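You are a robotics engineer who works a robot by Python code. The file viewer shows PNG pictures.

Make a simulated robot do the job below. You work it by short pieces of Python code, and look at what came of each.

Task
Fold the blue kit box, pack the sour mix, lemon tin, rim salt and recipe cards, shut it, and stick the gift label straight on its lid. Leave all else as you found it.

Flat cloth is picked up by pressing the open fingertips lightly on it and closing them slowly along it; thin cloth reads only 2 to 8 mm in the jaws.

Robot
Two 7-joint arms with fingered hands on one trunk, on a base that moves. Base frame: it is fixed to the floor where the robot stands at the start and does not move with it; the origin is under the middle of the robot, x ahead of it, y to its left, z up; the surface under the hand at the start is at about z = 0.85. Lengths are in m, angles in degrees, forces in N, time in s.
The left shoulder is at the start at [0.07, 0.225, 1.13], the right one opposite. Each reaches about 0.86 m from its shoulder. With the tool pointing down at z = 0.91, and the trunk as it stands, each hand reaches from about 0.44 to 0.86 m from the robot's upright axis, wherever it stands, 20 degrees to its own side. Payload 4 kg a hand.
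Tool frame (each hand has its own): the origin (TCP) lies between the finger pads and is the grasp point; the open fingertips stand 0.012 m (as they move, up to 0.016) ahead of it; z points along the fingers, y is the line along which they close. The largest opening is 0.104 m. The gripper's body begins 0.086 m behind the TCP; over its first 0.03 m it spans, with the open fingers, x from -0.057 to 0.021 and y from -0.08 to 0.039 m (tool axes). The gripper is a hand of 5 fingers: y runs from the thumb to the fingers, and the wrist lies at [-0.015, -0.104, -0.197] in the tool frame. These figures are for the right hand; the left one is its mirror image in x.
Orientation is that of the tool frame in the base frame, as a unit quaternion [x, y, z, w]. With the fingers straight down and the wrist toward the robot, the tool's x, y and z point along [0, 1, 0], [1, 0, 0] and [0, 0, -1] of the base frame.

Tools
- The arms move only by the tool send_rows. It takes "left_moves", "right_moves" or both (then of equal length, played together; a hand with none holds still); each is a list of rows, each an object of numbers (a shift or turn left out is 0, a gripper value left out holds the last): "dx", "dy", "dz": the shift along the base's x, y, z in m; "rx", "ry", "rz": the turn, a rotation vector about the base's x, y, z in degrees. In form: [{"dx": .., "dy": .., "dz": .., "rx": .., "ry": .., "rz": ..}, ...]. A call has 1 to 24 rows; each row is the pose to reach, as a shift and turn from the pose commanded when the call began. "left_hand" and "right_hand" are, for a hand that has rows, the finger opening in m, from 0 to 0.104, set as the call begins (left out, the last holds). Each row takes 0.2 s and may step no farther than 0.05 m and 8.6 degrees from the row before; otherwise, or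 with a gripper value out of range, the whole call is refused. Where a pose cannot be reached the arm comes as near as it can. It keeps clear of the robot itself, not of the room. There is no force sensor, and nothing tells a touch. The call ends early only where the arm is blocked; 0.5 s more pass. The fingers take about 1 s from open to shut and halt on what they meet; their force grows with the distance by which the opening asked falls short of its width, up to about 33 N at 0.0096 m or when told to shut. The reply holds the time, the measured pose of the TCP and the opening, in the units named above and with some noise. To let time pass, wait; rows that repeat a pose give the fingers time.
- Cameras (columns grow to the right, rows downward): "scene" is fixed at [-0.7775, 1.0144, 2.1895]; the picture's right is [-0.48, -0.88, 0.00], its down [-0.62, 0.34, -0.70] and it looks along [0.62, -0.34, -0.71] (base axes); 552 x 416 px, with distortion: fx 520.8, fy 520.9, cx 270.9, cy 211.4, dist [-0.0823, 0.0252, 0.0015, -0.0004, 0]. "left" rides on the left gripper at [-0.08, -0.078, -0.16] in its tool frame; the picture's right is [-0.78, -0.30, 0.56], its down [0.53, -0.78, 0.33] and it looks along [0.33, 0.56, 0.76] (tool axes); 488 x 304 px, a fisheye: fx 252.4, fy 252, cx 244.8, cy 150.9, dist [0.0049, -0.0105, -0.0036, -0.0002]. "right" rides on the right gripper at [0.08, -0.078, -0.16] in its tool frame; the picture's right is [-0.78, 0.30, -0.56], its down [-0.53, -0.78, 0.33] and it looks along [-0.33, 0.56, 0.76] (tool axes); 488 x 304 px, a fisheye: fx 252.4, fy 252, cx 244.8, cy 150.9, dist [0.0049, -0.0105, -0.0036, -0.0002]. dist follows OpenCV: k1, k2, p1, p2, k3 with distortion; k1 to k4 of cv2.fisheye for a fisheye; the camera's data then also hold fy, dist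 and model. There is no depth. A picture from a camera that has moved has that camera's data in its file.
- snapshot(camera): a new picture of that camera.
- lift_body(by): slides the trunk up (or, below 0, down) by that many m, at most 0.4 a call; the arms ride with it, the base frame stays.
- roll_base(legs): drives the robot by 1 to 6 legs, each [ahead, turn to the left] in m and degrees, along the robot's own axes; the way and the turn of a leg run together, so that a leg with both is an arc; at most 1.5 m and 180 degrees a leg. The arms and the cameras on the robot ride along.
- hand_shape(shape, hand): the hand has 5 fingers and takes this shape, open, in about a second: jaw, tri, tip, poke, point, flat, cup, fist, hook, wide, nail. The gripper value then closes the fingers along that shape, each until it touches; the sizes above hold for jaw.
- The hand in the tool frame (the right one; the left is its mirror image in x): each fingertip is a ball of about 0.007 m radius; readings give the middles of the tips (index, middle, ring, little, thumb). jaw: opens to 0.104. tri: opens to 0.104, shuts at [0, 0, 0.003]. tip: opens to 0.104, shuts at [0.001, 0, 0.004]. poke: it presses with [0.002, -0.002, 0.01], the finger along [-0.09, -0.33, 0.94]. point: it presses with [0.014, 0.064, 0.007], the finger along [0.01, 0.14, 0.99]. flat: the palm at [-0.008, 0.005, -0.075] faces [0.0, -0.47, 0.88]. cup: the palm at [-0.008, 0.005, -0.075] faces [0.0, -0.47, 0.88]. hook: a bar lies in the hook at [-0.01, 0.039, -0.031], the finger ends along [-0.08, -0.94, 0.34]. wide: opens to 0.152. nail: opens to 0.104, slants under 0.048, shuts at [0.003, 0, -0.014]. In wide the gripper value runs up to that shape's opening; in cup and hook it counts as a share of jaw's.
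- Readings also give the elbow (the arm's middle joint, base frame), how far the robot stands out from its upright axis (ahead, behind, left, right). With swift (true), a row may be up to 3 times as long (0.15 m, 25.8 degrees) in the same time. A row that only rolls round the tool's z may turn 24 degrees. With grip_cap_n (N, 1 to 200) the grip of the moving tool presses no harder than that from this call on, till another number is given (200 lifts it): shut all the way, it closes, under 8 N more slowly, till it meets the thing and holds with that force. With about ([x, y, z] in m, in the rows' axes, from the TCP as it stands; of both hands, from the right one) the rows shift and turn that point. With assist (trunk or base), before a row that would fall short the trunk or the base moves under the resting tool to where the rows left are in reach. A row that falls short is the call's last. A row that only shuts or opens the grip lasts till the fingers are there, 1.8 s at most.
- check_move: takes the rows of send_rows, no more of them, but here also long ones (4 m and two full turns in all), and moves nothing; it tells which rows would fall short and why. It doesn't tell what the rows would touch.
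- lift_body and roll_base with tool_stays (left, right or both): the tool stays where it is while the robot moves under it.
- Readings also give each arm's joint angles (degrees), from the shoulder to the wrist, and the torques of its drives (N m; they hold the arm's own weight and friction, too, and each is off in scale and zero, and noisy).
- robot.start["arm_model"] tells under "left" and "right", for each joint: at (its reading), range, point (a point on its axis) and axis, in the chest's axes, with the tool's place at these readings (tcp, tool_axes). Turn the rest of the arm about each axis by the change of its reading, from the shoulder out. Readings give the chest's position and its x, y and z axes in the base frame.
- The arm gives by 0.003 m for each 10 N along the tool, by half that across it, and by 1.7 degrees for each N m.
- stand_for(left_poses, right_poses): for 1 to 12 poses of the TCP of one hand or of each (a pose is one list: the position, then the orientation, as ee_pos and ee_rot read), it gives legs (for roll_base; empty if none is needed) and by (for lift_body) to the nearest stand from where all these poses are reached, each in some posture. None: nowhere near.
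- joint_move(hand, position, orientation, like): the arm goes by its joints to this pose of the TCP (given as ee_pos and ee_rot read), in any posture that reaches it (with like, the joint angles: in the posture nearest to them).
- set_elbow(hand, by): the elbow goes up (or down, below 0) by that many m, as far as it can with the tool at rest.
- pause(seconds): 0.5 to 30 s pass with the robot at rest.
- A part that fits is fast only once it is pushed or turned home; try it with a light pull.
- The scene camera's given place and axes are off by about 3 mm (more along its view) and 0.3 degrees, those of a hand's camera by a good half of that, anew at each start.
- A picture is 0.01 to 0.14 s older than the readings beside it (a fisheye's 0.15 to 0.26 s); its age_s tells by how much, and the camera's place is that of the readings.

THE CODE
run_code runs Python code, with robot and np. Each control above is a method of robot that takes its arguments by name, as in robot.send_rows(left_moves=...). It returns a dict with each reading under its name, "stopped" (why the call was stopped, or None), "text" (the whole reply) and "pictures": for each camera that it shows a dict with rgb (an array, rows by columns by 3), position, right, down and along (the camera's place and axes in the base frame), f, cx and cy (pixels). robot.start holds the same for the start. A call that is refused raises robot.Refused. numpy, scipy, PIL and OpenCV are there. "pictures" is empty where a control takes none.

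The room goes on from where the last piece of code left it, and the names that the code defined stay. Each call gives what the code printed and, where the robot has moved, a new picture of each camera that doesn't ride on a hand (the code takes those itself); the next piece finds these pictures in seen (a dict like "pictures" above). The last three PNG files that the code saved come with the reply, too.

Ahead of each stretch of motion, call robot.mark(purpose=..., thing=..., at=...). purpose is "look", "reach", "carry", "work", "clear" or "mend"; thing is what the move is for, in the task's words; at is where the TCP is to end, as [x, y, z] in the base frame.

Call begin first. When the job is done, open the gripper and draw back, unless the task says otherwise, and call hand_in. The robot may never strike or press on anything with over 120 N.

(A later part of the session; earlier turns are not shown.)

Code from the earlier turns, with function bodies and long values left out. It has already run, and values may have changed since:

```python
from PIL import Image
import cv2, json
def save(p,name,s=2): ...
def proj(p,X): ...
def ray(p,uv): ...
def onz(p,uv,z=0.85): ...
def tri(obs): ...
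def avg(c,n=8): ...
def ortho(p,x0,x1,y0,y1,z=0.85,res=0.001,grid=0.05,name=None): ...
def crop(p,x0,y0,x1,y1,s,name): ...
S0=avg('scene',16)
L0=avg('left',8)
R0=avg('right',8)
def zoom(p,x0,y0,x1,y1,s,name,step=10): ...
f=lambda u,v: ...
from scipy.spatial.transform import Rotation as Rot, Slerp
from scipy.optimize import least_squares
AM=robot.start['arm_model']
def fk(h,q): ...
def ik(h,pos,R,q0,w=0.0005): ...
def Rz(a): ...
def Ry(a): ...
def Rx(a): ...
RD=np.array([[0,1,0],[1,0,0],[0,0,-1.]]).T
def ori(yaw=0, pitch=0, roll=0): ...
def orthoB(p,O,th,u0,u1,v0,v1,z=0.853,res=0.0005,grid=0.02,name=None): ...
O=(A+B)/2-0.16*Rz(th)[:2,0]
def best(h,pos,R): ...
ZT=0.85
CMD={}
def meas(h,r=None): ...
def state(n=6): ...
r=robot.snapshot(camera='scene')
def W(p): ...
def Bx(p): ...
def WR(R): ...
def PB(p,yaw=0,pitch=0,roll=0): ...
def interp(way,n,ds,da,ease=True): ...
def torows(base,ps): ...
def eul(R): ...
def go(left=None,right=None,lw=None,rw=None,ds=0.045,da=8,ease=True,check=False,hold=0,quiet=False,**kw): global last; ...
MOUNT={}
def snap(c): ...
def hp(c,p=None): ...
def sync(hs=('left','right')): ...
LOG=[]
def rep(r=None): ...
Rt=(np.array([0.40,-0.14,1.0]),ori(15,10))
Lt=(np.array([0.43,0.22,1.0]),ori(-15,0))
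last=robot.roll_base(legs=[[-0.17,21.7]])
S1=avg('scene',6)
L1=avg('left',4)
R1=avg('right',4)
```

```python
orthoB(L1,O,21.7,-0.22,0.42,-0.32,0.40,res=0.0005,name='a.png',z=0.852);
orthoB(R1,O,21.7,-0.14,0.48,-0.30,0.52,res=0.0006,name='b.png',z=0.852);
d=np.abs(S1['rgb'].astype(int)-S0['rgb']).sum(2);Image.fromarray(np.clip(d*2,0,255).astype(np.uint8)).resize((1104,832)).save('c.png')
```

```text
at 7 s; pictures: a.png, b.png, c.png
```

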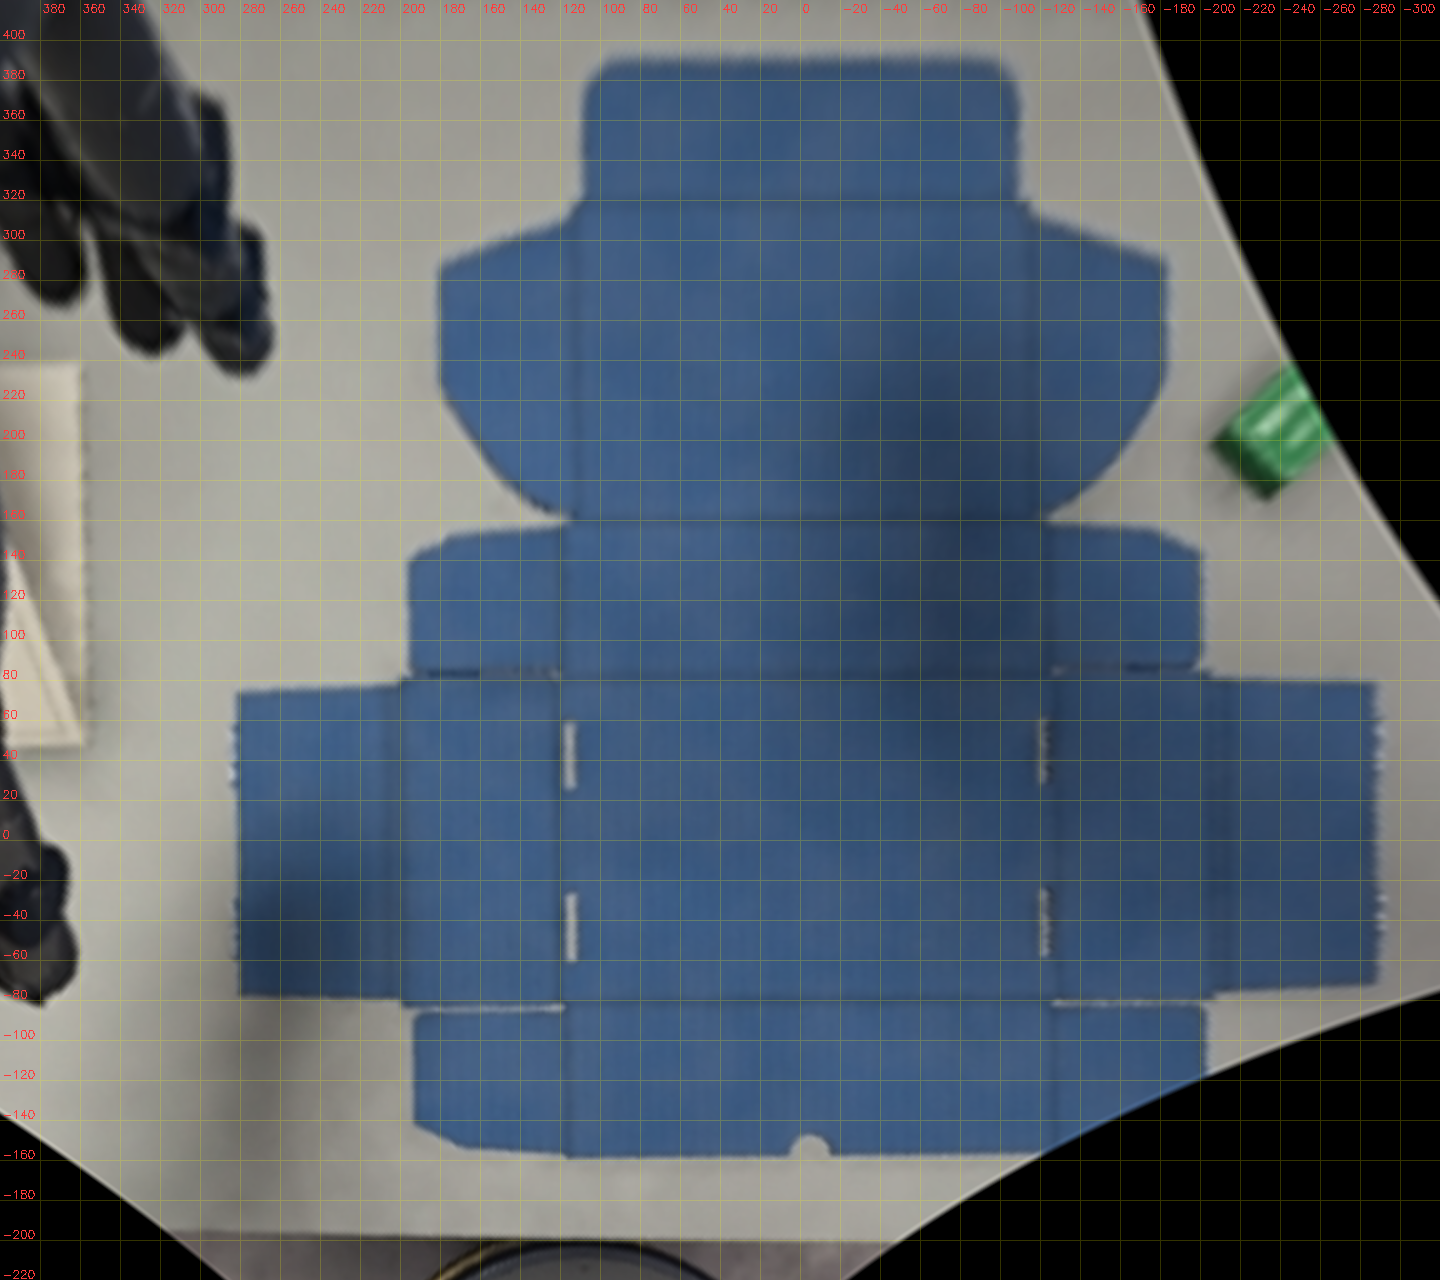

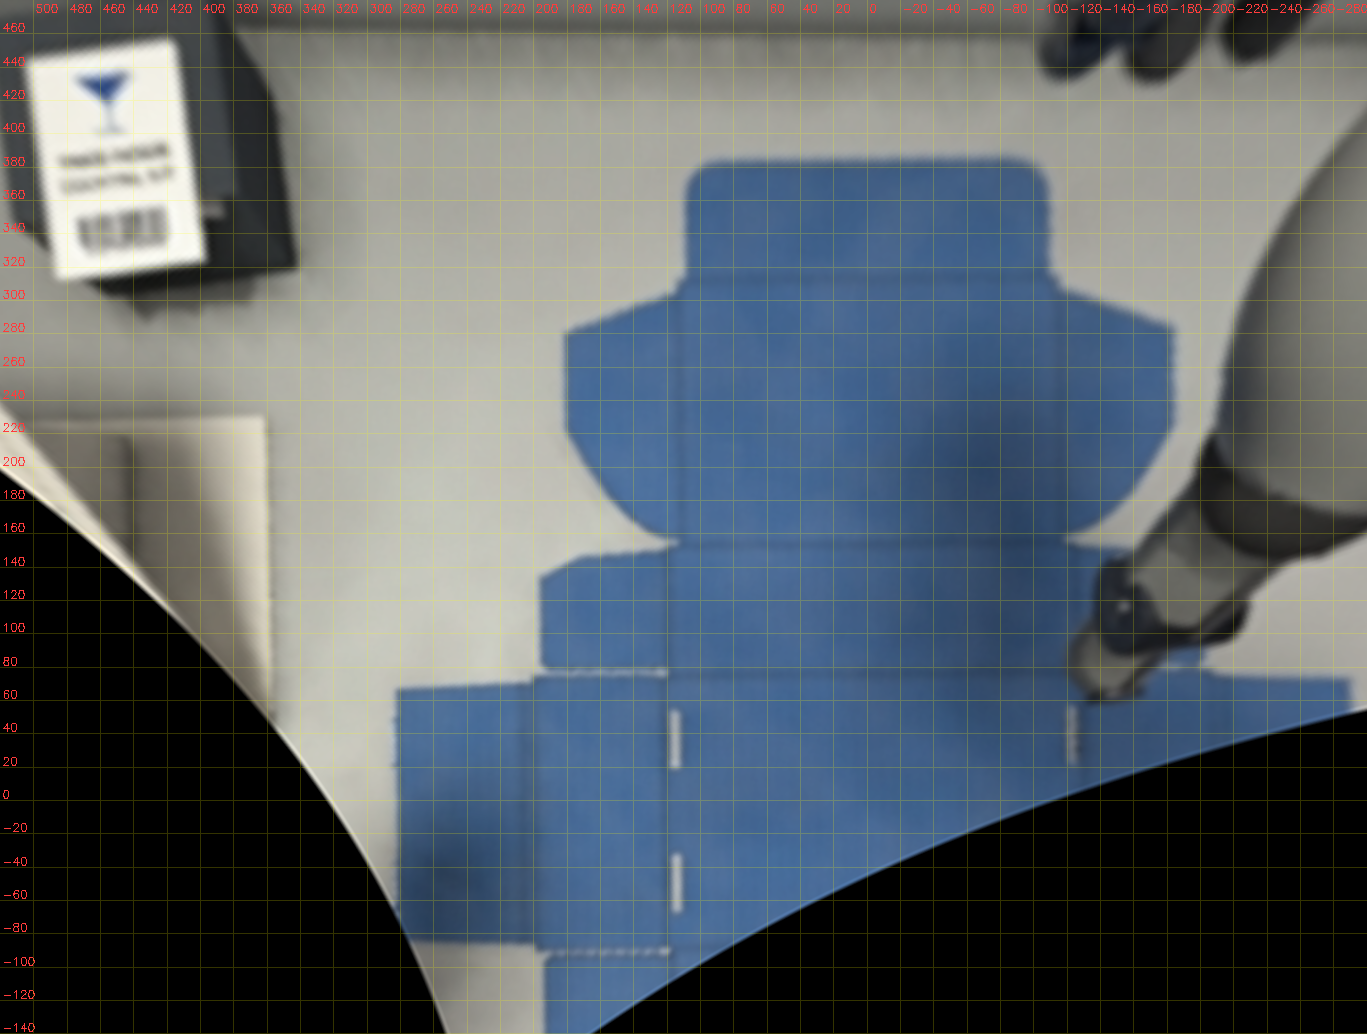

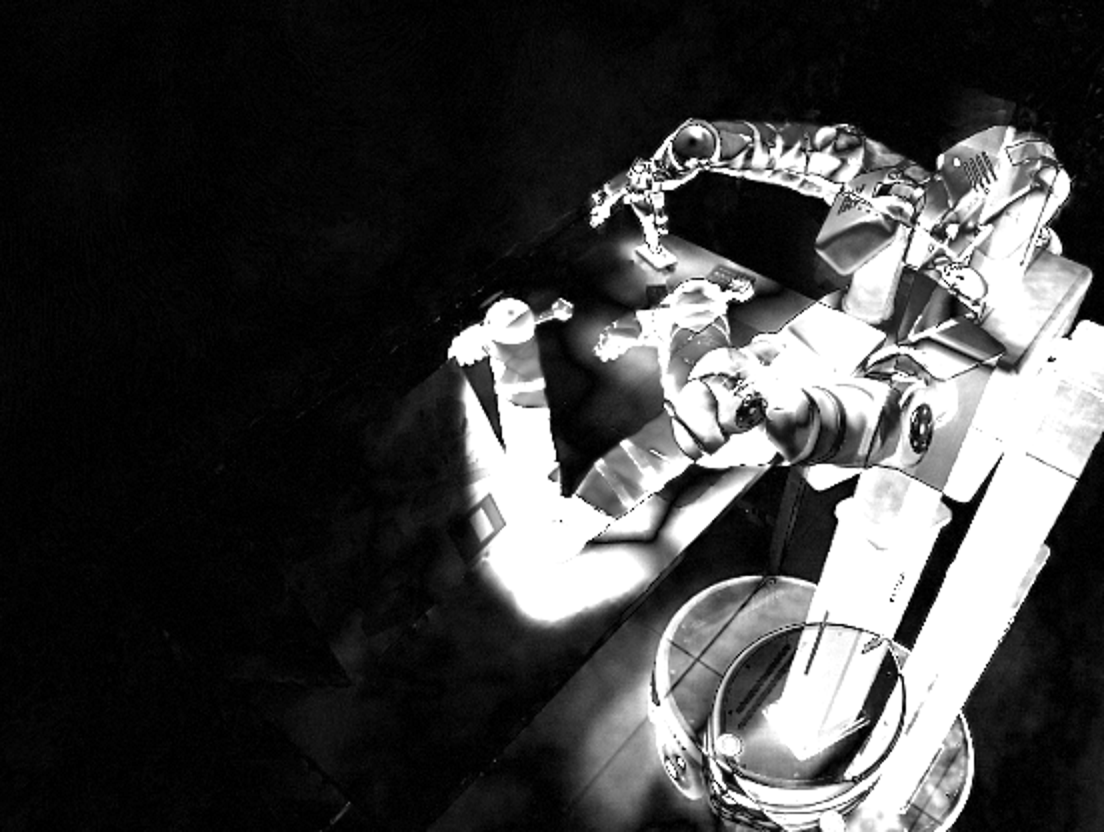

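```python
BOX={'O':np.array([0.3093,0.1399,ZT]),'th':22.0}
BOX['O']=W([-0.001,-0.002,0])
def chest():
    return np.array(last['chest position']),np.array(last['chest axes']).T
def ikw(h,P,q0):
    c,Rc=chest();return ik(h,(P[0]-c)@Rc,Rc.T@P[1],q0)
def quat(R): return [float(x) for x in Rot.from_matrix(R).as_quat()]
Rt=PB((-0.17,-0.065,0.06),0,20)
q,e,a=ikw('right',Rt,[12,38,-70,125,-37,-85,74]);print(q.round(),e,a)
robot.mark(purpose='reach',thing='blue kit box front wall',at=list(Rt[0]))
last=robot.joint_move(hand='right',position=[float(x) for x in Rt[0]],orientation=quat(Rt[1]),like=[float(x) for x in q]);print(last['stopped'])
sync();CMD['right']=Rt
last=robot.hand_shape(shape='nail',hand='right');print(last['right_fingertips'],last['right_width'])
rep()
Lt=PB((0.02,0.07,0.07),-40,0)
c=go(Lt,None,check=True)
R2=avg('right',4);L2=avg('left',4);save(R2,'a.png',3);save(L2,'b.png',3)
```

```text
[  8.  35. -74. 137. -38. -90.  73.] 2.5368691458681264e-07 4.1022579982418e-05
None
[[0.0, 0.0578, 0.0031], [-0.0084, -0.0038, -0.0418], [-0.0252, -0.0083, -0.0499], [-0.0356, -0.01, -0.0566], [0.0003, -0.0591, 0.0019]] 0.1031
left box [-74.7 236.5 301.4] ypr [-15.2  -0.1   0.2] err [-0.2 -0.1  0. ] 0.0deg w 0.1036 jaw q [-24 122  30 137  79 -48  60] elb [-344.  525.  586.]
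right box [-169.9  -64.9   60.6] ypr [-0.1 20.1 -0.3] err [0.1 0.1 0.6] 0.3deg w 0.1031 nail q [  4  34 -70 137 -40 -88  70] elb [-411. -377.  146.]
9 rows; left hand would fall short: row 7, 8, 9 (row 7: joint 1, 2 at its end (1 is at the shoulder); short by 0.028 m and 2.0 degrees; another posture of the arm reaches the last pose; with assist the robot looks for a place from which the rows are in reach)
left fingertips at the last pose, as now bent (base frame): [[0.354, 0.187, 0.917], [0.36, 0.203, 0.916], [0.367, 0.219, 0.92], [0.368, 0.234, 0.939], [0.245, 0.229, 0.918]]
at 12 s; pictures: scene, a.png, b.png
```

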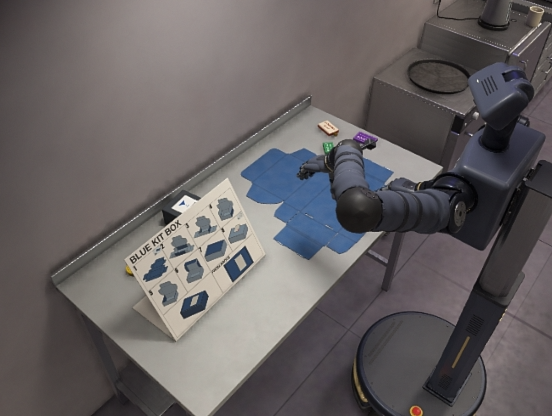

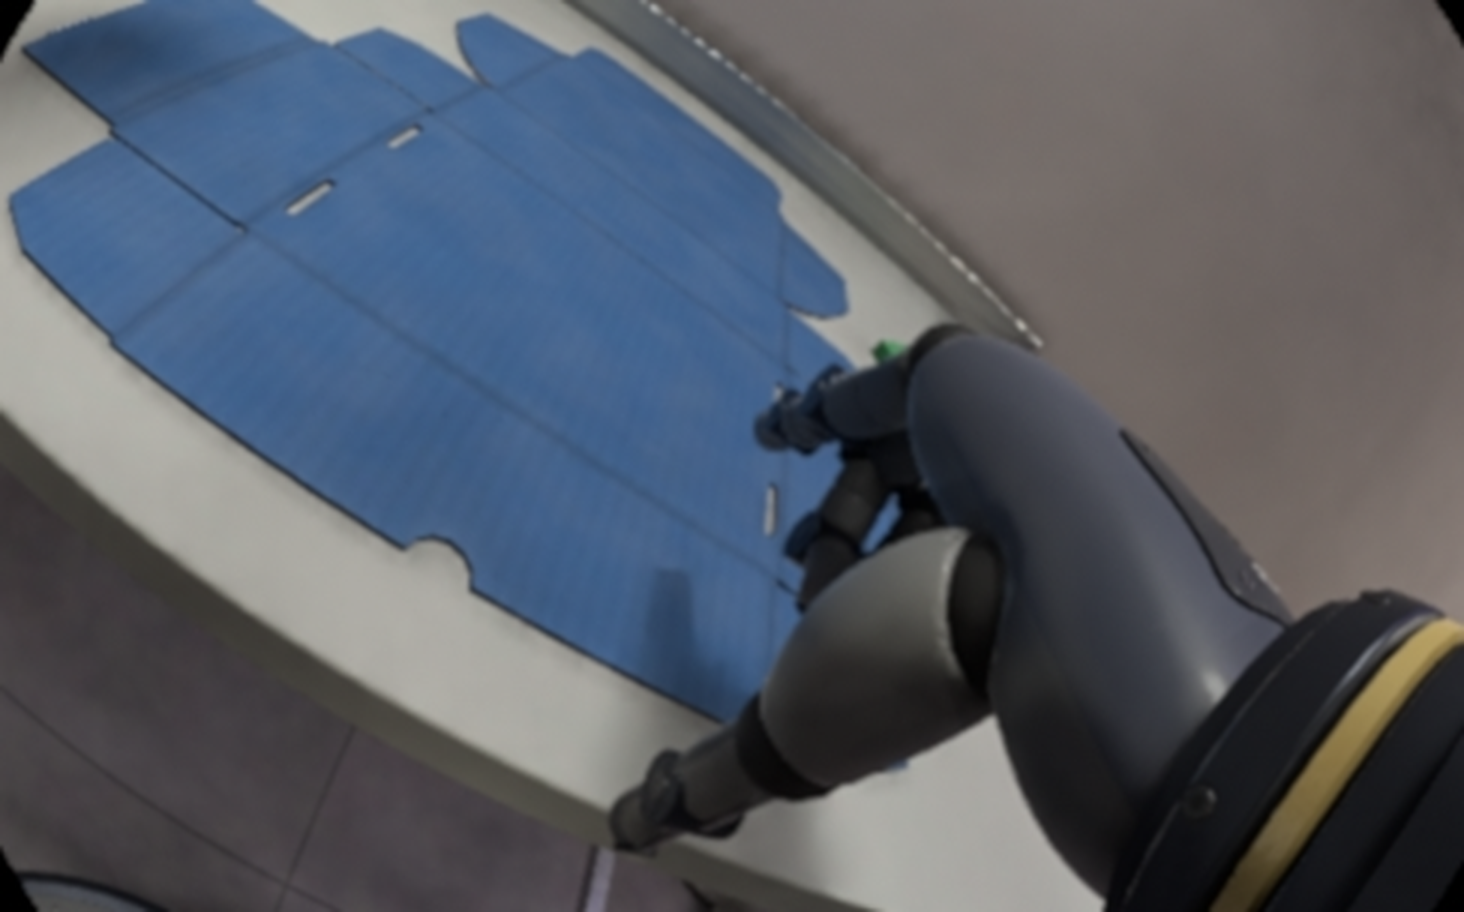

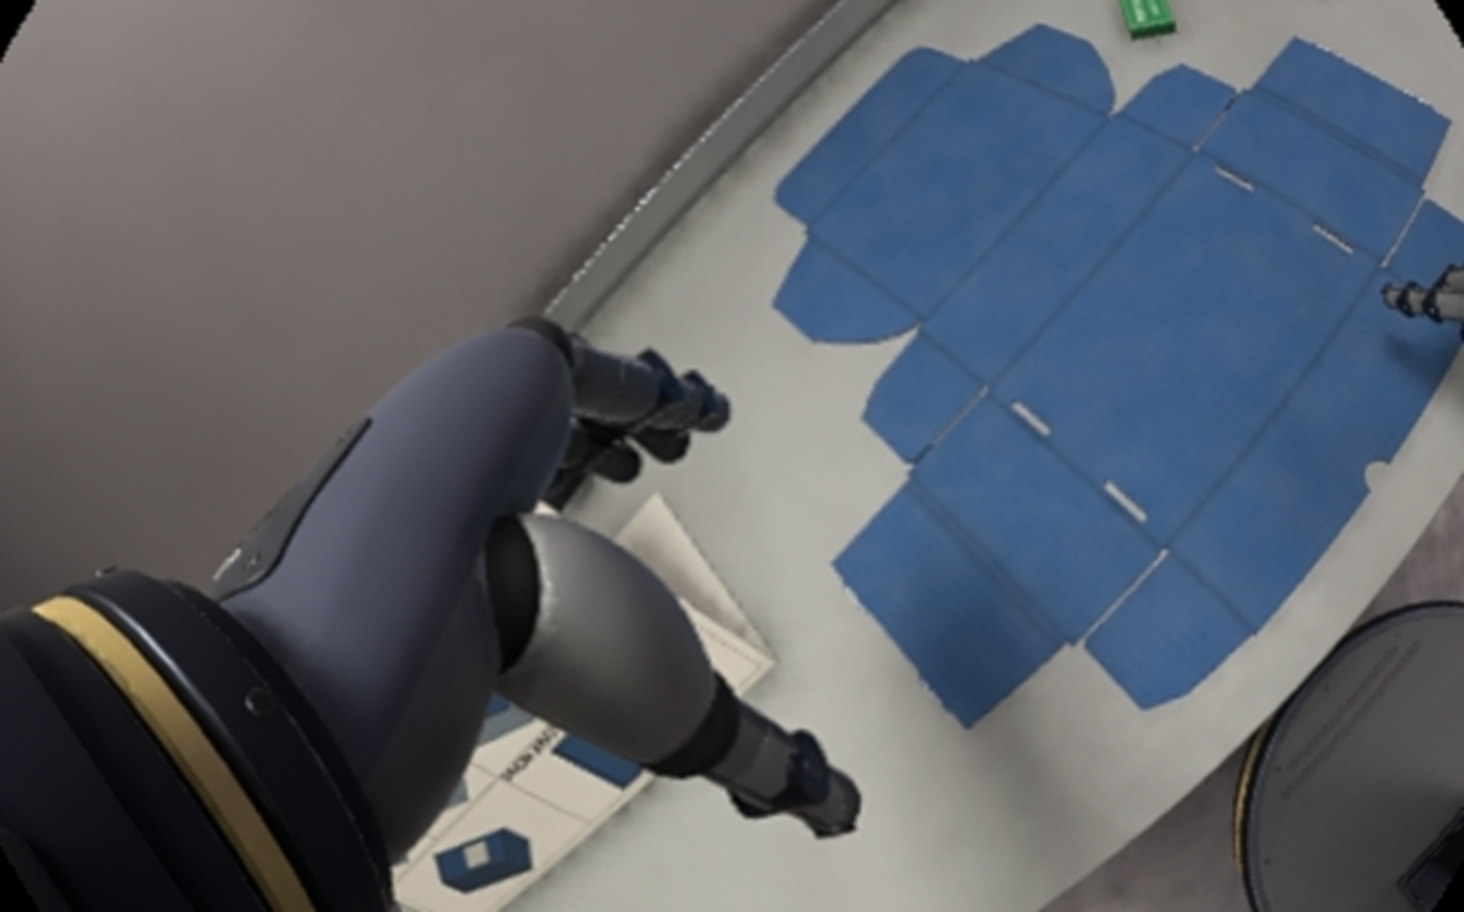

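```python
def ikall(h,P,n=40,seed=0):
    rs=np.random.RandomState(seed);rg=np.array(AM[h]['range']);out=[]
    for i in range(n):
        q0=rg[:,0]+(rg[:,1]-rg[:,0])*(0.1+0.8*rs.rand(7))
        q,e,a=ikw(h,P,q0)
        if e<0.002 and a<1:
            c,Rc=chest();el=Bx(c+Rc@fk(h,q)[2][3])
            out.append((min((q-rg[:,0]).min(),(rg[:,1]-q).min()),q,el))
    out.sort(key=lambda x:-x[0]);return out
for m,q,el in ikall('left',Lt)[:14]: print(int(m),q.round(),(el*1000).round())
```

```text
40 [  78.   36. -104.  104.   47.  -43.   47.] [-161.  422.  366.]
40 [  76.   36. -102.  104.   47.  -44.   46.] [-163.  423.  361.]
40 [ 63.  37. -85. 104.  46. -52.  35.] [-185.  426.  306.]
40 [ 58.  36. -78. 104.  45. -56.  31.] [-195.  423.  284.]
40 [ 52.  35. -70. 104.  43. -59.  27.] [-207.  417.  261.]
40 [ 50.  34. -68. 104.  43. -60.  26.] [-211.  414.  253.]
40 [ 50.  34. -68. 104.  43. -61.  25.] [-211.  414.  253.]
40 [ 40.  30. -55. 104.  39. -67.  17.] [-233.  394.  213.]
40 [ 34.  25. -46. 104.  36. -72.  10.] [-251.  370.  184.]
40 [ 32.  24. -44. 104.  35. -73.   9.] [-255.  364.  178.]
40 [ 33.  24. -44. 104.  35. -73.   9.] [-255.  365.  178.]
40 [ 31.  22. -41. 104.  34. -75.   6.] [-261.  355.  169.]
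40 [ 31.  22. -41. 104.  34. -74.   7.] [-261.  356.  170.]
35 [ 24.  14. -30. 104.  28. -80.  -3.] [-283.  312.  143.]
at 12 s; pictures: none, as the robot has not moved
```

```python
q1,_,_=ikw('left',Lt,[42,30,-58,104,40,-66,19]);q0=np.array(last['left_joint angles'])
c,Rc=chest()
for t in np.linspace(0,1,9):
    p,R,pts=fk('left',q0+(q1-q0)*t)
    print(round(t,2),(Bx(c+Rc@p)*1000).round(),eul(Rc@R),'wrist',(Bx(c+Rc@pts[5])*1000).round(),'elb',(Bx(c+Rc@pts[3])*1000).round())
```

```text
0.0 [-75. 238. 301.] [-15.2  -0.2   0.2] wrist [-171.  279.  499.] elb [-344.  521.  589.]
0.12 [-48. 307. 298.] [-7.2  3.5 -1. ] wrist [-161.  340.  488.] elb [-382.  553.  540.]
0.25 [-36. 358. 272.] [-1.8  4.7 -3.4] wrist [-155.  388.  459.] elb [-405.  571.  480.]
0.38 [-28. 380. 228.] [ 0.5  3.9 -6.1] wrist [-145.  414.  415.] elb [-411.  575.  415.]
0.5 [-18. 368. 176.] [-0.7  2.  -8.5] wrist [-128.  412.  365.] elb [-399.  565.  350.]
0.62 [ -4. 322. 127.] [-5.8  0.3 -9.9] wrist [-104.  381.  318.] elb [-370.  540.  294.]
0.75 [  9. 249.  91.] [-14.6  -0.6  -9.6] wrist [-78. 321. 284.] elb [-328.  503.  251.]
0.88 [ 18. 162.  72.] [-26.4  -0.4  -6.5] wrist [-57. 241. 267.] elb [-279.  455.  226.]
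1.0 [20. 70. 70.] [-40.  -0.   0.] wrist [-50. 149. 267.] elb [-229.  399.  220.]
at 12 s; pictures: none, as the robot has not moved
```

```python
def jmove(h,P,like):
    global last
    q,e,a=ikw(h,P,like)
    last=robot.joint_move(hand=h,position=[float(x) for x in P[0]],orientation=quat(P[1]),like=[float(x) for x in q])
    if last['stopped']: print('STOPPED',last['stopped']);sync([h])
    else: CMD[h]=P
robot.mark(purpose='reach',thing='blue kit box base panel',at=list(W((0.02,0.07,0.012))))
jmove('left',PB((-0.01,0.08,0.17),-40,0),[45,30,-55,118,40,-66,19]);rep()
go(PB((0.02,0.07,0.05),-40,0),PB((-0.15,-0.065,0.04),0,20),lw=0.05,rw=0.04)
print(last['right_fingertips'],last['left_fingertips'])
R2=avg('right',4);L2=avg('left',4);save(R2,'a.png',3);save(L2,'b.png',3)
```

```text
left box [ -9.3  78.5 170. ] ypr [-40.1   0.3   0.2] err [ 0.7 -1.5 -0. ] 0.4deg w 0.1036 jaw q [ 48  34 -52 117  47 -80  24] elb [-213.  414.  250.]
right box [-169.8  -65.    60.5] ypr [-0.  20.1 -0.3] err [0.2 0.  0.5] 0.3deg w 0.1042 nail q [  5  34 -71 137 -40 -88  71] elb [-409. -375.  148.]
left box [19.8 69.  49.3] ypr [-40.  -0.  -0.] err [-0.2 -1.  -0.7] 0.0deg w 0.0538 jaw q [ 40  30 -57 102  38 -64  18] elb [-233.  396.  212.]
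right box [-149.6  -65.    40.2] ypr [-0.1 20.2 -0.2] err [0.4 0.  0.2] 0.3deg w 0.0426 nail q [  6  34 -69 132 -37 -84  72] elb [-403. -374.  145.]
[[0.0012, 0.0288, -0.0136], [-0.009, -0.0038, -0.0472], [-0.025, -0.0068, -0.0548], [-0.0363, -0.0086, -0.0617], [0.0019, -0.0306, -0.015]] [[-0.0063, 0.0347, 0.0043], [0.011, 0.0329, 0.0035], [0.0267, 0.0327, -0.0002], [0.0425, 0.0344, -0.0119], [0.0007, -0.0329, 0.0038]]
at 17 s; pictures: scene, a.png, b.png
```

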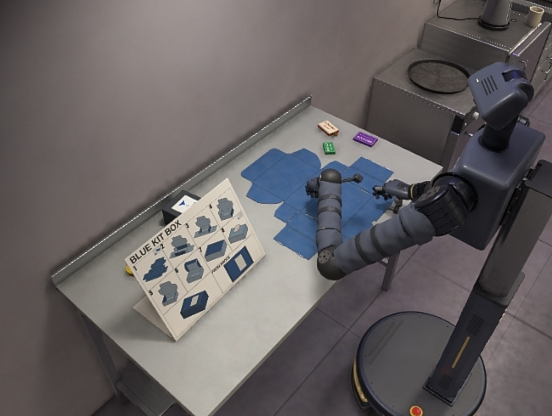

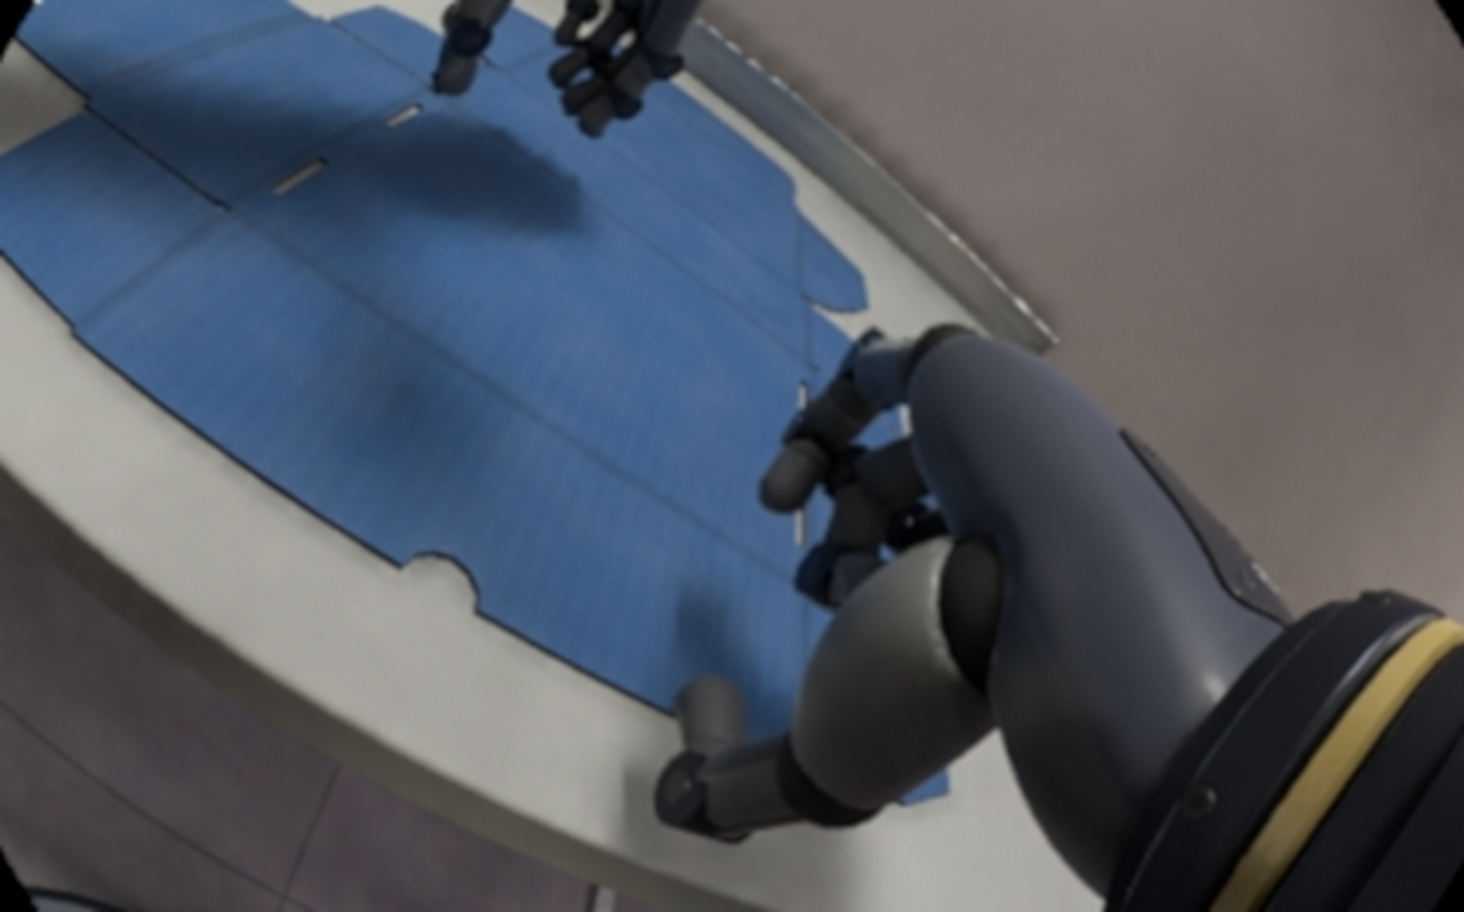

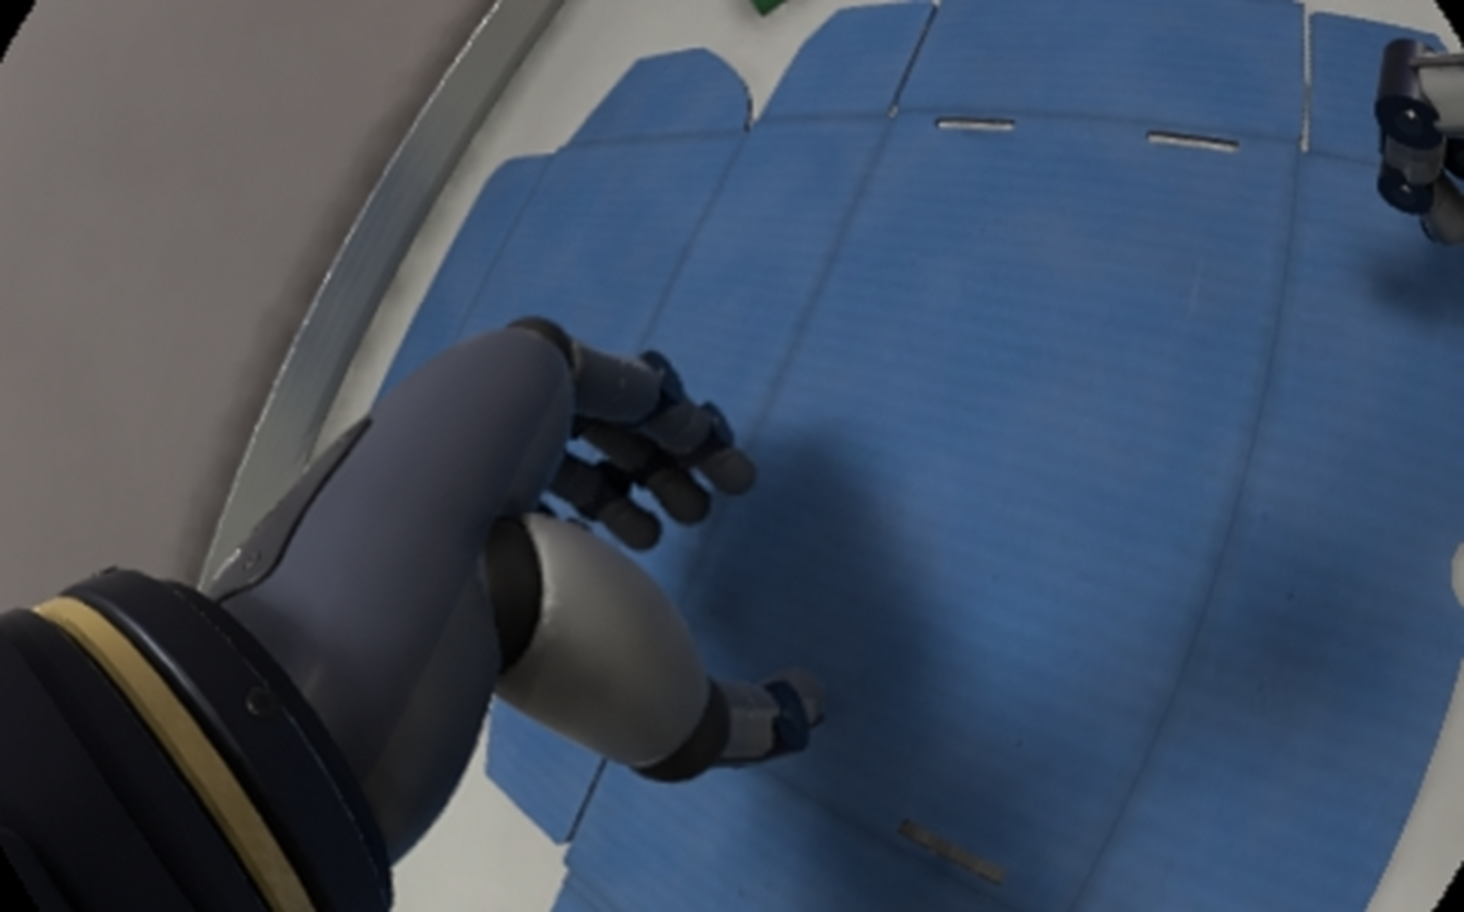

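```python
from scipy.ndimage import map_coordinates, gaussian_filter1d
# segments: (axis, name, value, lo, hi, outward sign, kind); mirrored in v
SEG=[('u','fw',-0.159,0.02,0.11,-1,'e'),('v','ear',0.198,-0.135,-0.092,1,'e'),('v','ear',0.198,0.092,0.135,1,'e'),('v','inner',0.284,-0.018,0.018,1,'e'),
('v','dust',0.182,0.235,0.28,1,'e'),('v','tuckw',0.109,0.33,0.365,1,'e'),('u','tuck',0.389,0.0,0.085,1,'e'),('u','innerF',-0.0765,0.235,0.255,-1,'e'),('u','innerB',0.0765,0.235,0.255,1,'e'),
('u','cf',-0.0805,0.0,0.11,1,'c'),('u','cb',0.0805,0.0,0.11,1,'c'),('u','cl',0.159,0.0,0.10,1,'c'),('u','ct',0.318,0.0,0.10,1,'c'),('v','cs',0.123,-0.02,0.02,1,'c'),('v','ce',0.121,-0.15,-0.09,1,'c'),('v','ce',0.121,0.09,0.15,1,'c'),('v','cd',0.114,0.17,0.30,1,'c')]
DIM={s[1]:s[2] for s in SEG}
TH=0.0018
def samp(im,uv): return map_coordinates(im,[uv[:,1],uv[:,0]],order=1,cval=np.nan)
def edgeobs(p,rng=0.009):
    rgb=p['rgb'].astype(float);bl=(rgb[...,2]-rgb[...,0])/(rgb.sum(2)+1);lum=rgb.sum(2)/3
    obs=[]
    for ax,nm,val,lo,hi,sg,kind in SEG:
        for m in (1,-1):
            for t in np.linspace(lo,hi,max(2,int((hi-lo)/0.02)+1)):
                if ax=='u': c=np.array([DIM[nm],m*t,0]);n=np.array([sg,0,0.]);tt=np.array([0,1.,0])
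                else: c=np.array([t,m*DIM[nm],0]);n=np.array([0,m*sg,0.]);tt=np.array([1.,0,0])
                facing=(Bx(p['position'])-c)@n>0
                z=0 if (facing and kind=='e') else TH
                c[2]=z;s=np.linspace(-rng,rng,73)
                prof=[];pb=[]
                for k in np.linspace(-0.005,0.005,7):
                    X=(c+s[:,None]*n+k*tt)@Rz(BOX['th']).T+BOX['O'];uv=proj(p,X)
                    prof.append(samp(lum,uv));pb.append(samp(bl,uv))
                prof=np.mean(prof,0);pb=np.mean(pb,0)
                if np.isnan(prof).any(): continue
                if kind=='e':
                    if not(pb[:8].mean()>0.15 and abs(pb[-8:].mean())<0.03 and prof[-8:].mean()>prof[:8].mean()+25): continue
                    mid=(prof[-8:].mean()+(prof.min() if facing else prof[:8].mean()))/2
                    i=np.where(prof<mid)[0][-1]
                    if i>=72: continue
                    s0=s[i]+(mid-prof[i])/(prof[i+1]-prof[i])*(s[1]-s[0])
                else:
                    if pb.min()<0.15: continue
                    d=gaussian_filter1d(prof,3)-gaussian_filter1d(prof,12);i=np.argmin(d)
                    if d[i]>-1.5 or i<4 or i>68: continue
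                    s0=s[i]
                obs.append((nm,ax,m,z>0,proj(p,W(c+s0*n))[0]))
    return obs
VIEWS=[('scene',S1),('left',L0),('left',L1),('left',L2),('right',R0),('right',R1),('right',R2)]
OBS=[edgeobs(p) for c,p in VIEWS];print([len(o) for o in OBS])
def corr(p,x):
    q=dict(p);Rc=np.stack([p['right'],p['down'],p['along']],1);Rn=Rot.from_matrix(Rc).as_matrix()@Rot.from_rotvec(x[3:]).as_matrix()
    q['position']=p['position']+Rc@x[:3];q['right'],q['down'],q['along']=Rn.T;return q
names=list(DIM)
def resid(x,pr=False):
    cc={'scene':x[0:6],'left':x[6:12],'right':x[12:18]};o=np.array([x[18],x[19],0]);tz=x[21];Rb=Rz(x[20]);D=dict(zip(names,x[22:]))
    out=[]
    for (c,p),ob in zip(VIEWS,OBS):
        q=corr(p,cc[c]);X=onz(q,[k[4] for k in ob],tz+TH*np.array([k[3] for k in ob]));dist=np.linalg.norm(X-q['position'],axis=1)
        Xb=(X-o)@Rb
        e=np.array([(Xb[i,0]-D[k[0]]) if k[1]=='u' else (Xb[i,1]*k[2]-D[k[0]]) for i,k in enumerate(ob)])
        if pr: print(c,np.round(np.std(e)*1000,2))
        out.append(e/(dist/p['f']*0.4))
    for c in cc: out.append(cc[c]/(np.r_[[0.003]*3,[0.005]*3]*(1 if c=='scene' else 0.6)))
    out.append([(D['cf']+D['cb'])/1e-4,(tz-0.85)/0.004])
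    return np.concatenate(out)
x0=np.r_[np.zeros(18),BOX['O'][:2],BOX['th'],0.85,[DIM[n] for n in names]]
s=least_squares(resid,x0,loss='soft_l1',x_scale=np.r_[np.ones(20)*1e-3,0.1,np.ones(1+len(names))*1e-3]);x=s.x;resid(x,True)
print(x[:18].reshape(3,6)*1000);print(x[18:22]);print({n:round(v*1000,1) for n,v in zip(names,x[22:])})
print(np.sqrt(np.diag(np.linalg.inv(s.jac.T@s.jac)))[:22]*1000)
```

```text
[65, 64, 118, 61, 39, 74, 49]
scene 0.58
left 0.53
left 0.71
left 0.43
right 0.34
right 0.52
right 1.23
[[ 1.7286  0.3735  1.2113 -3.128   1.1295 -0.6958]
 [ 0.7451  5.0901 -0.543  -4.9512  1.6262  0.4224]
 [-8.9791 -1.2473  2.2786  2.4335  4.0607 -4.657 ]]
[ 0.3056  0.1384 22.392   0.8456]
{'fw': np.float64(-160.0), 'ear': np.float64(199.3), 'inner': np.float64(285.8), 'dust': np.float64(183.0), 'tuckw': np.float64(109.6), 'tuck': np.float64(390.5), 'innerF': np.float64(-77.9), 'innerB': np.float64(77.1), 'cf': np.float64(-81.3), 'cb': np.float64(81.3), 'cl': np.float64(159.2), 'ct': np.float64(318.7), 'cs': np.float64(125.3), 'ce': np.float64(122.3), 'cd': np.float64(114.3)}
[ 2.9895  2.4746  2.466   1.3757  1.5635  1.3315  0.8982  0.9743  0.9649  0.7077  0.7463  0.6926  1.3317  0.8441  0.7804  0.9394  1.0049  0.7775  0.6092
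  0.5922 36.4386  1.2072]
at 17 s; pictures: none, as the robot has not moved
```

```python
def overlay(p,pts,box,s,name,rad=0.007,cols=None,lines=None):
    x0,y0,x1,y1=box
    im=np.clip(255*(p['rgb'][y0:y1,x0:x1]/255.)**0.7,0,255).astype(np.uint8)
    im=np.ascontiguousarray(cv2.resize(im,None,fx=s,fy=s,interpolation=cv2.INTER_CUBIC))
    for q,col in (cols or [(p,(255,0,0))]):
        for X in pts:
            u,v=proj(q,X)[0];r=rad/np.linalg.norm(X-q['position'])*q['f']*s
            cv2.circle(im,(int((u-x0+.5)*s),int((v-y0+.5)*s)),int(r),col,1,cv2.LINE_AA)
    Image.fromarray(im).save(name)
def tips(h,r=None):
    r=r or last;p,R=hp(h);return np.array(r[h+'_fingertips'])@R.T+p
overlay(R2,np.r_[tips('right')[[0,4]]],(190,110,330,290),6,'a.png',cols=[(R2,(255,0,0)),(corr(R2,x[12:18]),(0,255,0))])
overlay(L2,np.r_[tips('left')],(170,110,310,290),6,'b.png',cols=[(L2,(255,0,0)),(corr(L2,x[6:12]),(0,255,0))])
overlay(R2,np.r_[tips('left')],(130,0,250,60),9,'c.png',cols=[(R2,(255,0,0)),(corr(R2,x[12:18]),(0,255,0))])
print([(h,(v*1000).round(1)) for h,v in LOG])
```

```text
[('left', array([-0.3, -1.2, -0.1])), ('right', array([-0.4,  0.3,  0.4])), ('left', array([-0.4, -0.5,  0.3])), ('right', array([ 1.1,  2.1, -1.3])), ('left', array([ 1.3,  0.1, -0.1])), ('right', array([-1.9, -1. , -0.1])), ('left', array([ 1.4,  0.3, -0.1])), ('right', array([-0.7, -0.2,  0. ])), ('left', array([ 0.7, -0.3,  0.7])), ('right', array([-0.7, -0.2, -0.1])), ('left', array([-0.5,  1.2, -1.3])), ('right', array([ 0.9,  1.3, -0. ]))]
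at 17 s; pictures: a.png, b.png, c.png
```

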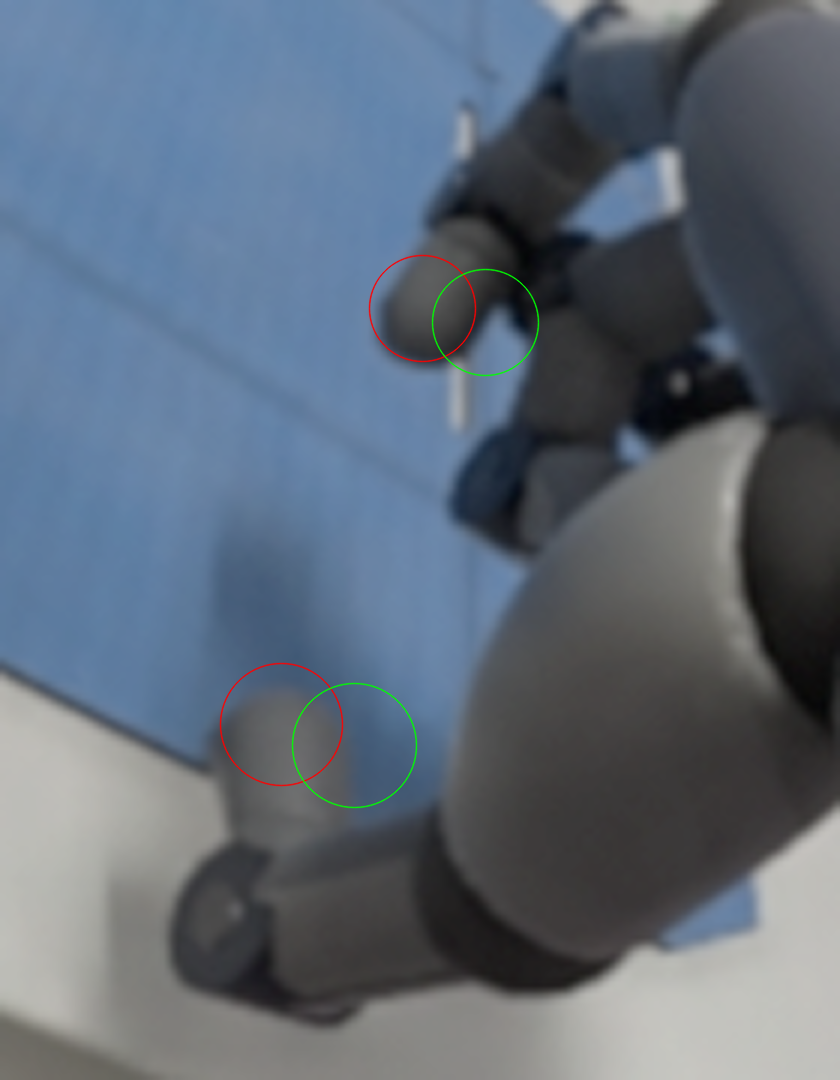

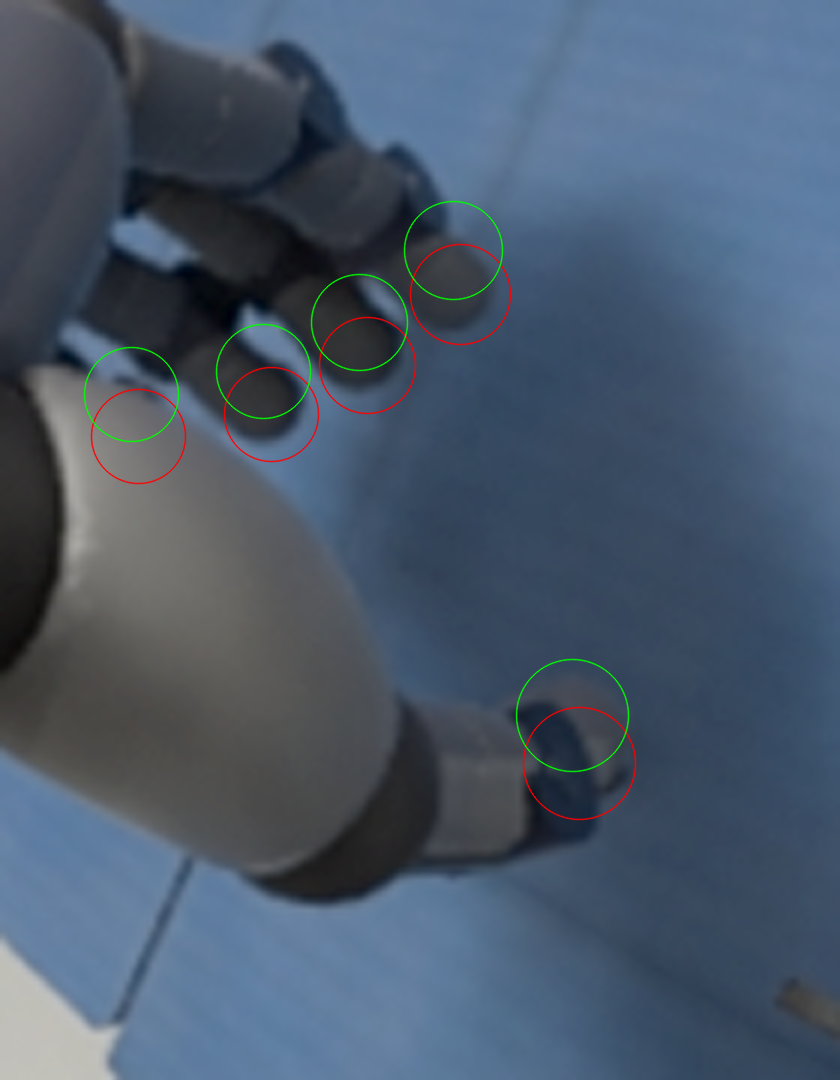

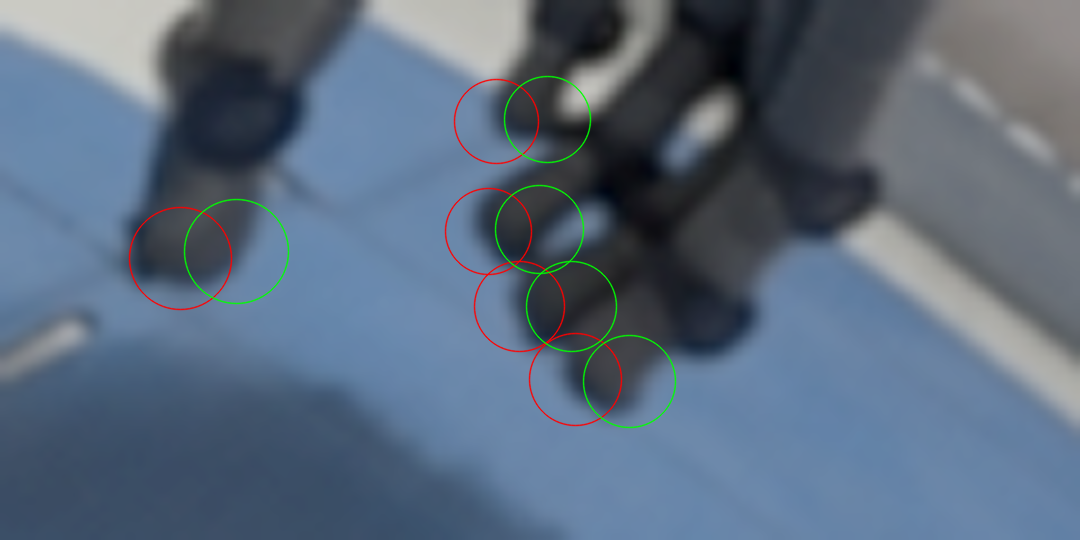

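```python
def pk(box,s,uv): return np.array([box[0]+uv[0]/s-.5,box[1]+uv[1]/s-.5])
TR=tips('right');TL=tips('left')
FO=[(6,'right',TR[0],pk((190,110),6,(425,320))),(6,'right',TR[4],pk((190,110),6,(280,745)))]
FO+=[(3,'left',TL[i],pk((170,110),6,uv)) for i,uv in ((0,(452,288)),(1,(360,347)),(2,(262,400)))]
FO+=[(6,'left',TL[i],pk((130,0),9,uv)) for i,uv in ((0,(605,378)),(1,(548,312)),(2,(510,225)),(4,(188,240)))]
nv=len(VIEWS);nd=len(names)
def resid(x,pr=False):
    cc={'scene':x[0:6],'left':x[6:12],'right':x[12:18]};o=np.array([x[18],x[19],0]);tz=x[21];Rb=Rz(x[20]);D=dict(zip(names,x[22:22+nd]))
    ao={'scene':np.zeros(3),'left':x[22+nd:25+nd],'right':x[25+nd:28+nd]};pv=x[28+nd:].reshape(nv,6)
    out=[];Q=[]
    for j,((c,p),ob) in enumerate(zip(VIEWS,OBS)):
        q=corr(p,cc[c]+pv[j]);q['position']=q['position']+ao[c];Q.append(q)
        X=onz(q,[k[4] for k in ob],tz+TH*np.array([k[3] for k in ob]));dist=np.linalg.norm(X-q['position'],axis=1)
        Xb=(X-o)@Rb
        e=np.array([(Xb[i,0]-D[k[0]]) if k[1]=='u' else (Xb[i,1]*k[2]-D[k[0]]) for i,k in enumerate(ob)])
        if pr: print(c,np.round(np.std(e)*1000,2))
        out.append(e/(dist/p['f']*0.5))
    for j,h,X,uv in FO:
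        e=proj(Q[j],X+ao[h])[0]-uv
        if pr: print(e.round(1),end='')
        out.append(e/1.0)
    for c in cc: out.append(cc[c]/(np.r_[[0.003]*3,[0.005]*3]*(1 if c=='scene' else 0.6)))
    out.append(x[22+nd:28+nd]/0.003);out.append((pv/np.r_[[0.0007]*3,[0.002]*3]).ravel())
    out.append([(D['cf']+D['cb'])/1e-4,(tz-0.85)/0.004])
    return np.concatenate(out)
x0=np.r_[np.zeros(18),BOX['O'][:2],BOX['th'],0.85,[DIM[n] for n in names],np.zeros(6+6*nv)]
xs=np.ones(len(x0))*1e-3;xs[20]=0.1
s=least_squares(resid,x0,loss='linear',x_scale=xs);x=s.x;resid(x,True)
print();print(x[:18].reshape(3,6)*1000);print(x[18:22]);print({n:float(round(v*1000,1)) for n,v in zip(names,x[22:])});print(x[22+nd:28+nd]*1000);print(x[28+nd:].reshape(nv,6)*1000)
```

```text
scene 0.58
left 0.34
left 0.49
left 0.35
right 0.35
right 0.34
right 1.1
[-0.1  0.2][ 0.4 -0.6][ 0.4 -1.5][0.2 0.6][ 0.6 -0.2][-1.1 -0.5][-1.1 -1.4][-0.3 -0.2][1.  0.8]
[[ 1.1578 -1.145   1.7443 -1.1924  2.0751  0.4946]
 [ 1.1067  1.9089 -0.7889 -1.7021  2.3626 -0.0913]
 [-0.3283 -1.1853  0.7446  0.1082  1.1894 -1.709 ]]
[ 0.3068  0.1357 22.2614  0.8496]
{'fw': -160.0, 'ear': 199.3, 'inner': 286.2, 'dust': 182.8, 'tuckw': 109.4, 'tuck': 390.3, 'innerF': -77.9, 'innerB': 77.2, 'cf': -81.3, 'cb': 81.3, 'cl': 159.1, 'ct': 318.3, 'cs': 125.1, 'ce': 122.3, 'cd': 114.1}
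[-0.9662  0.2166  2.0514 -0.2685  1.7796 -1.4223]
[[ 0.063  -0.0623  0.095  -0.1908  0.332   0.0791]
 [ 1.0224 -0.6146  0.9391 -0.4014  0.6055  0.5369]
 [-0.1397  1.119  -1.0374  0.0296  0.5224  0.24  ]
 [-0.7152 -0.2158 -0.021  -0.3847 -0.078  -0.8174]
 [-0.2848 -0.0453  0.1906 -0.1234 -0.0437 -0.364 ]
 [ 0.2379  0.0923 -0.6785 -0.6463  1.1544  1.0681]
 [-0.0027 -0.2263  0.6006  0.8178 -0.5821 -1.4636]]
at 17 s; pictures: none, as the robot has not moved
```

```python
CC={'scene':x[0:6].copy(),'left':x[6:12].copy(),'right':x[12:18].copy()}
BOX={'O':np.array([x[18],x[19],0.85]),'th':float(x[20])};DIM=dict(zip(names,x[22:22+nd]))
BOX0=dict(BOX)
def cam(c,n=3): return corr(avg(c,n),CC[c])
def toolplane(p,h,uv,xp):
    t,R=hp(h,p);q=corr(p,CC[h]);d=ray(q,uv)[0]@R;o=(q['position']-t)@R
    return o+d*(xp-o[0])/d[0]
for xp in (0.006,0.010,0.012): print('thumb IP',toolplane(R2,'right',pk((190,110),6,(215,915)),xp))
print('thumb tip',toolplane(R2,'right',pk((190,110),6,(280,745)),0.002))
print('thumb MCP',toolplane(R2,'right',pk((190,110),6,(500,880)),0.0))
print('index DIP',toolplane(R2,'right',pk((190,110),6,(475,230)),0.003),'PIP',toolplane(R2,'right',pk((190,110),6,(600,70)),0.005))
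# open jaw, for the nail's place
for uv in [(616,845),(655,852)]: 
    for xp in (0.005,-0.005): print('nail',uv,xp,toolplane(R0,'right',f(*uv),xp))
print('open IP',toolplane(R0,'right',f(662,786),0.009))
zoom(L0,235,225,300,290,14,'a.png');
q=dict(L2);q['rgb']=np.clip(255*(L2['rgb']/255.)**0.6,0,255).astype(np.uint8);zoom(q,430,5,488,95,12,'b.png')
q=dict(R2);q['rgb']=np.clip(255*(R2['rgb']/255.)**0.6,0,255).astype(np.uint8);zoom(q,135,0,240,55,12,'c.png')
```

```text
thumb IP [ 0.006  -0.0535 -0.0215]
thumb IP [ 0.01   -0.0548 -0.0288]
thumb IP [ 0.012  -0.0554 -0.0325]
thumb tip [ 0.002  -0.0317 -0.0153]
thumb MCP [ 0.     -0.0472 -0.0569]
index DIP [ 0.003   0.0383 -0.0228] PIP [ 0.005   0.0533 -0.0444]
nail (616, 845) 0.005 [ 0.005  -0.0684 -0.0022]
nail (616, 845) -0.005 [-0.005  -0.0672  0.0185]
nail (655, 852) 0.005 [ 0.005  -0.0678 -0.0201]
nail (655, 852) -0.005 [-0.005  -0.0666 -0.0018]
open IP [ 0.009  -0.0545 -0.0209]
at 17 s; pictures: a.png, b.png, c.png
```

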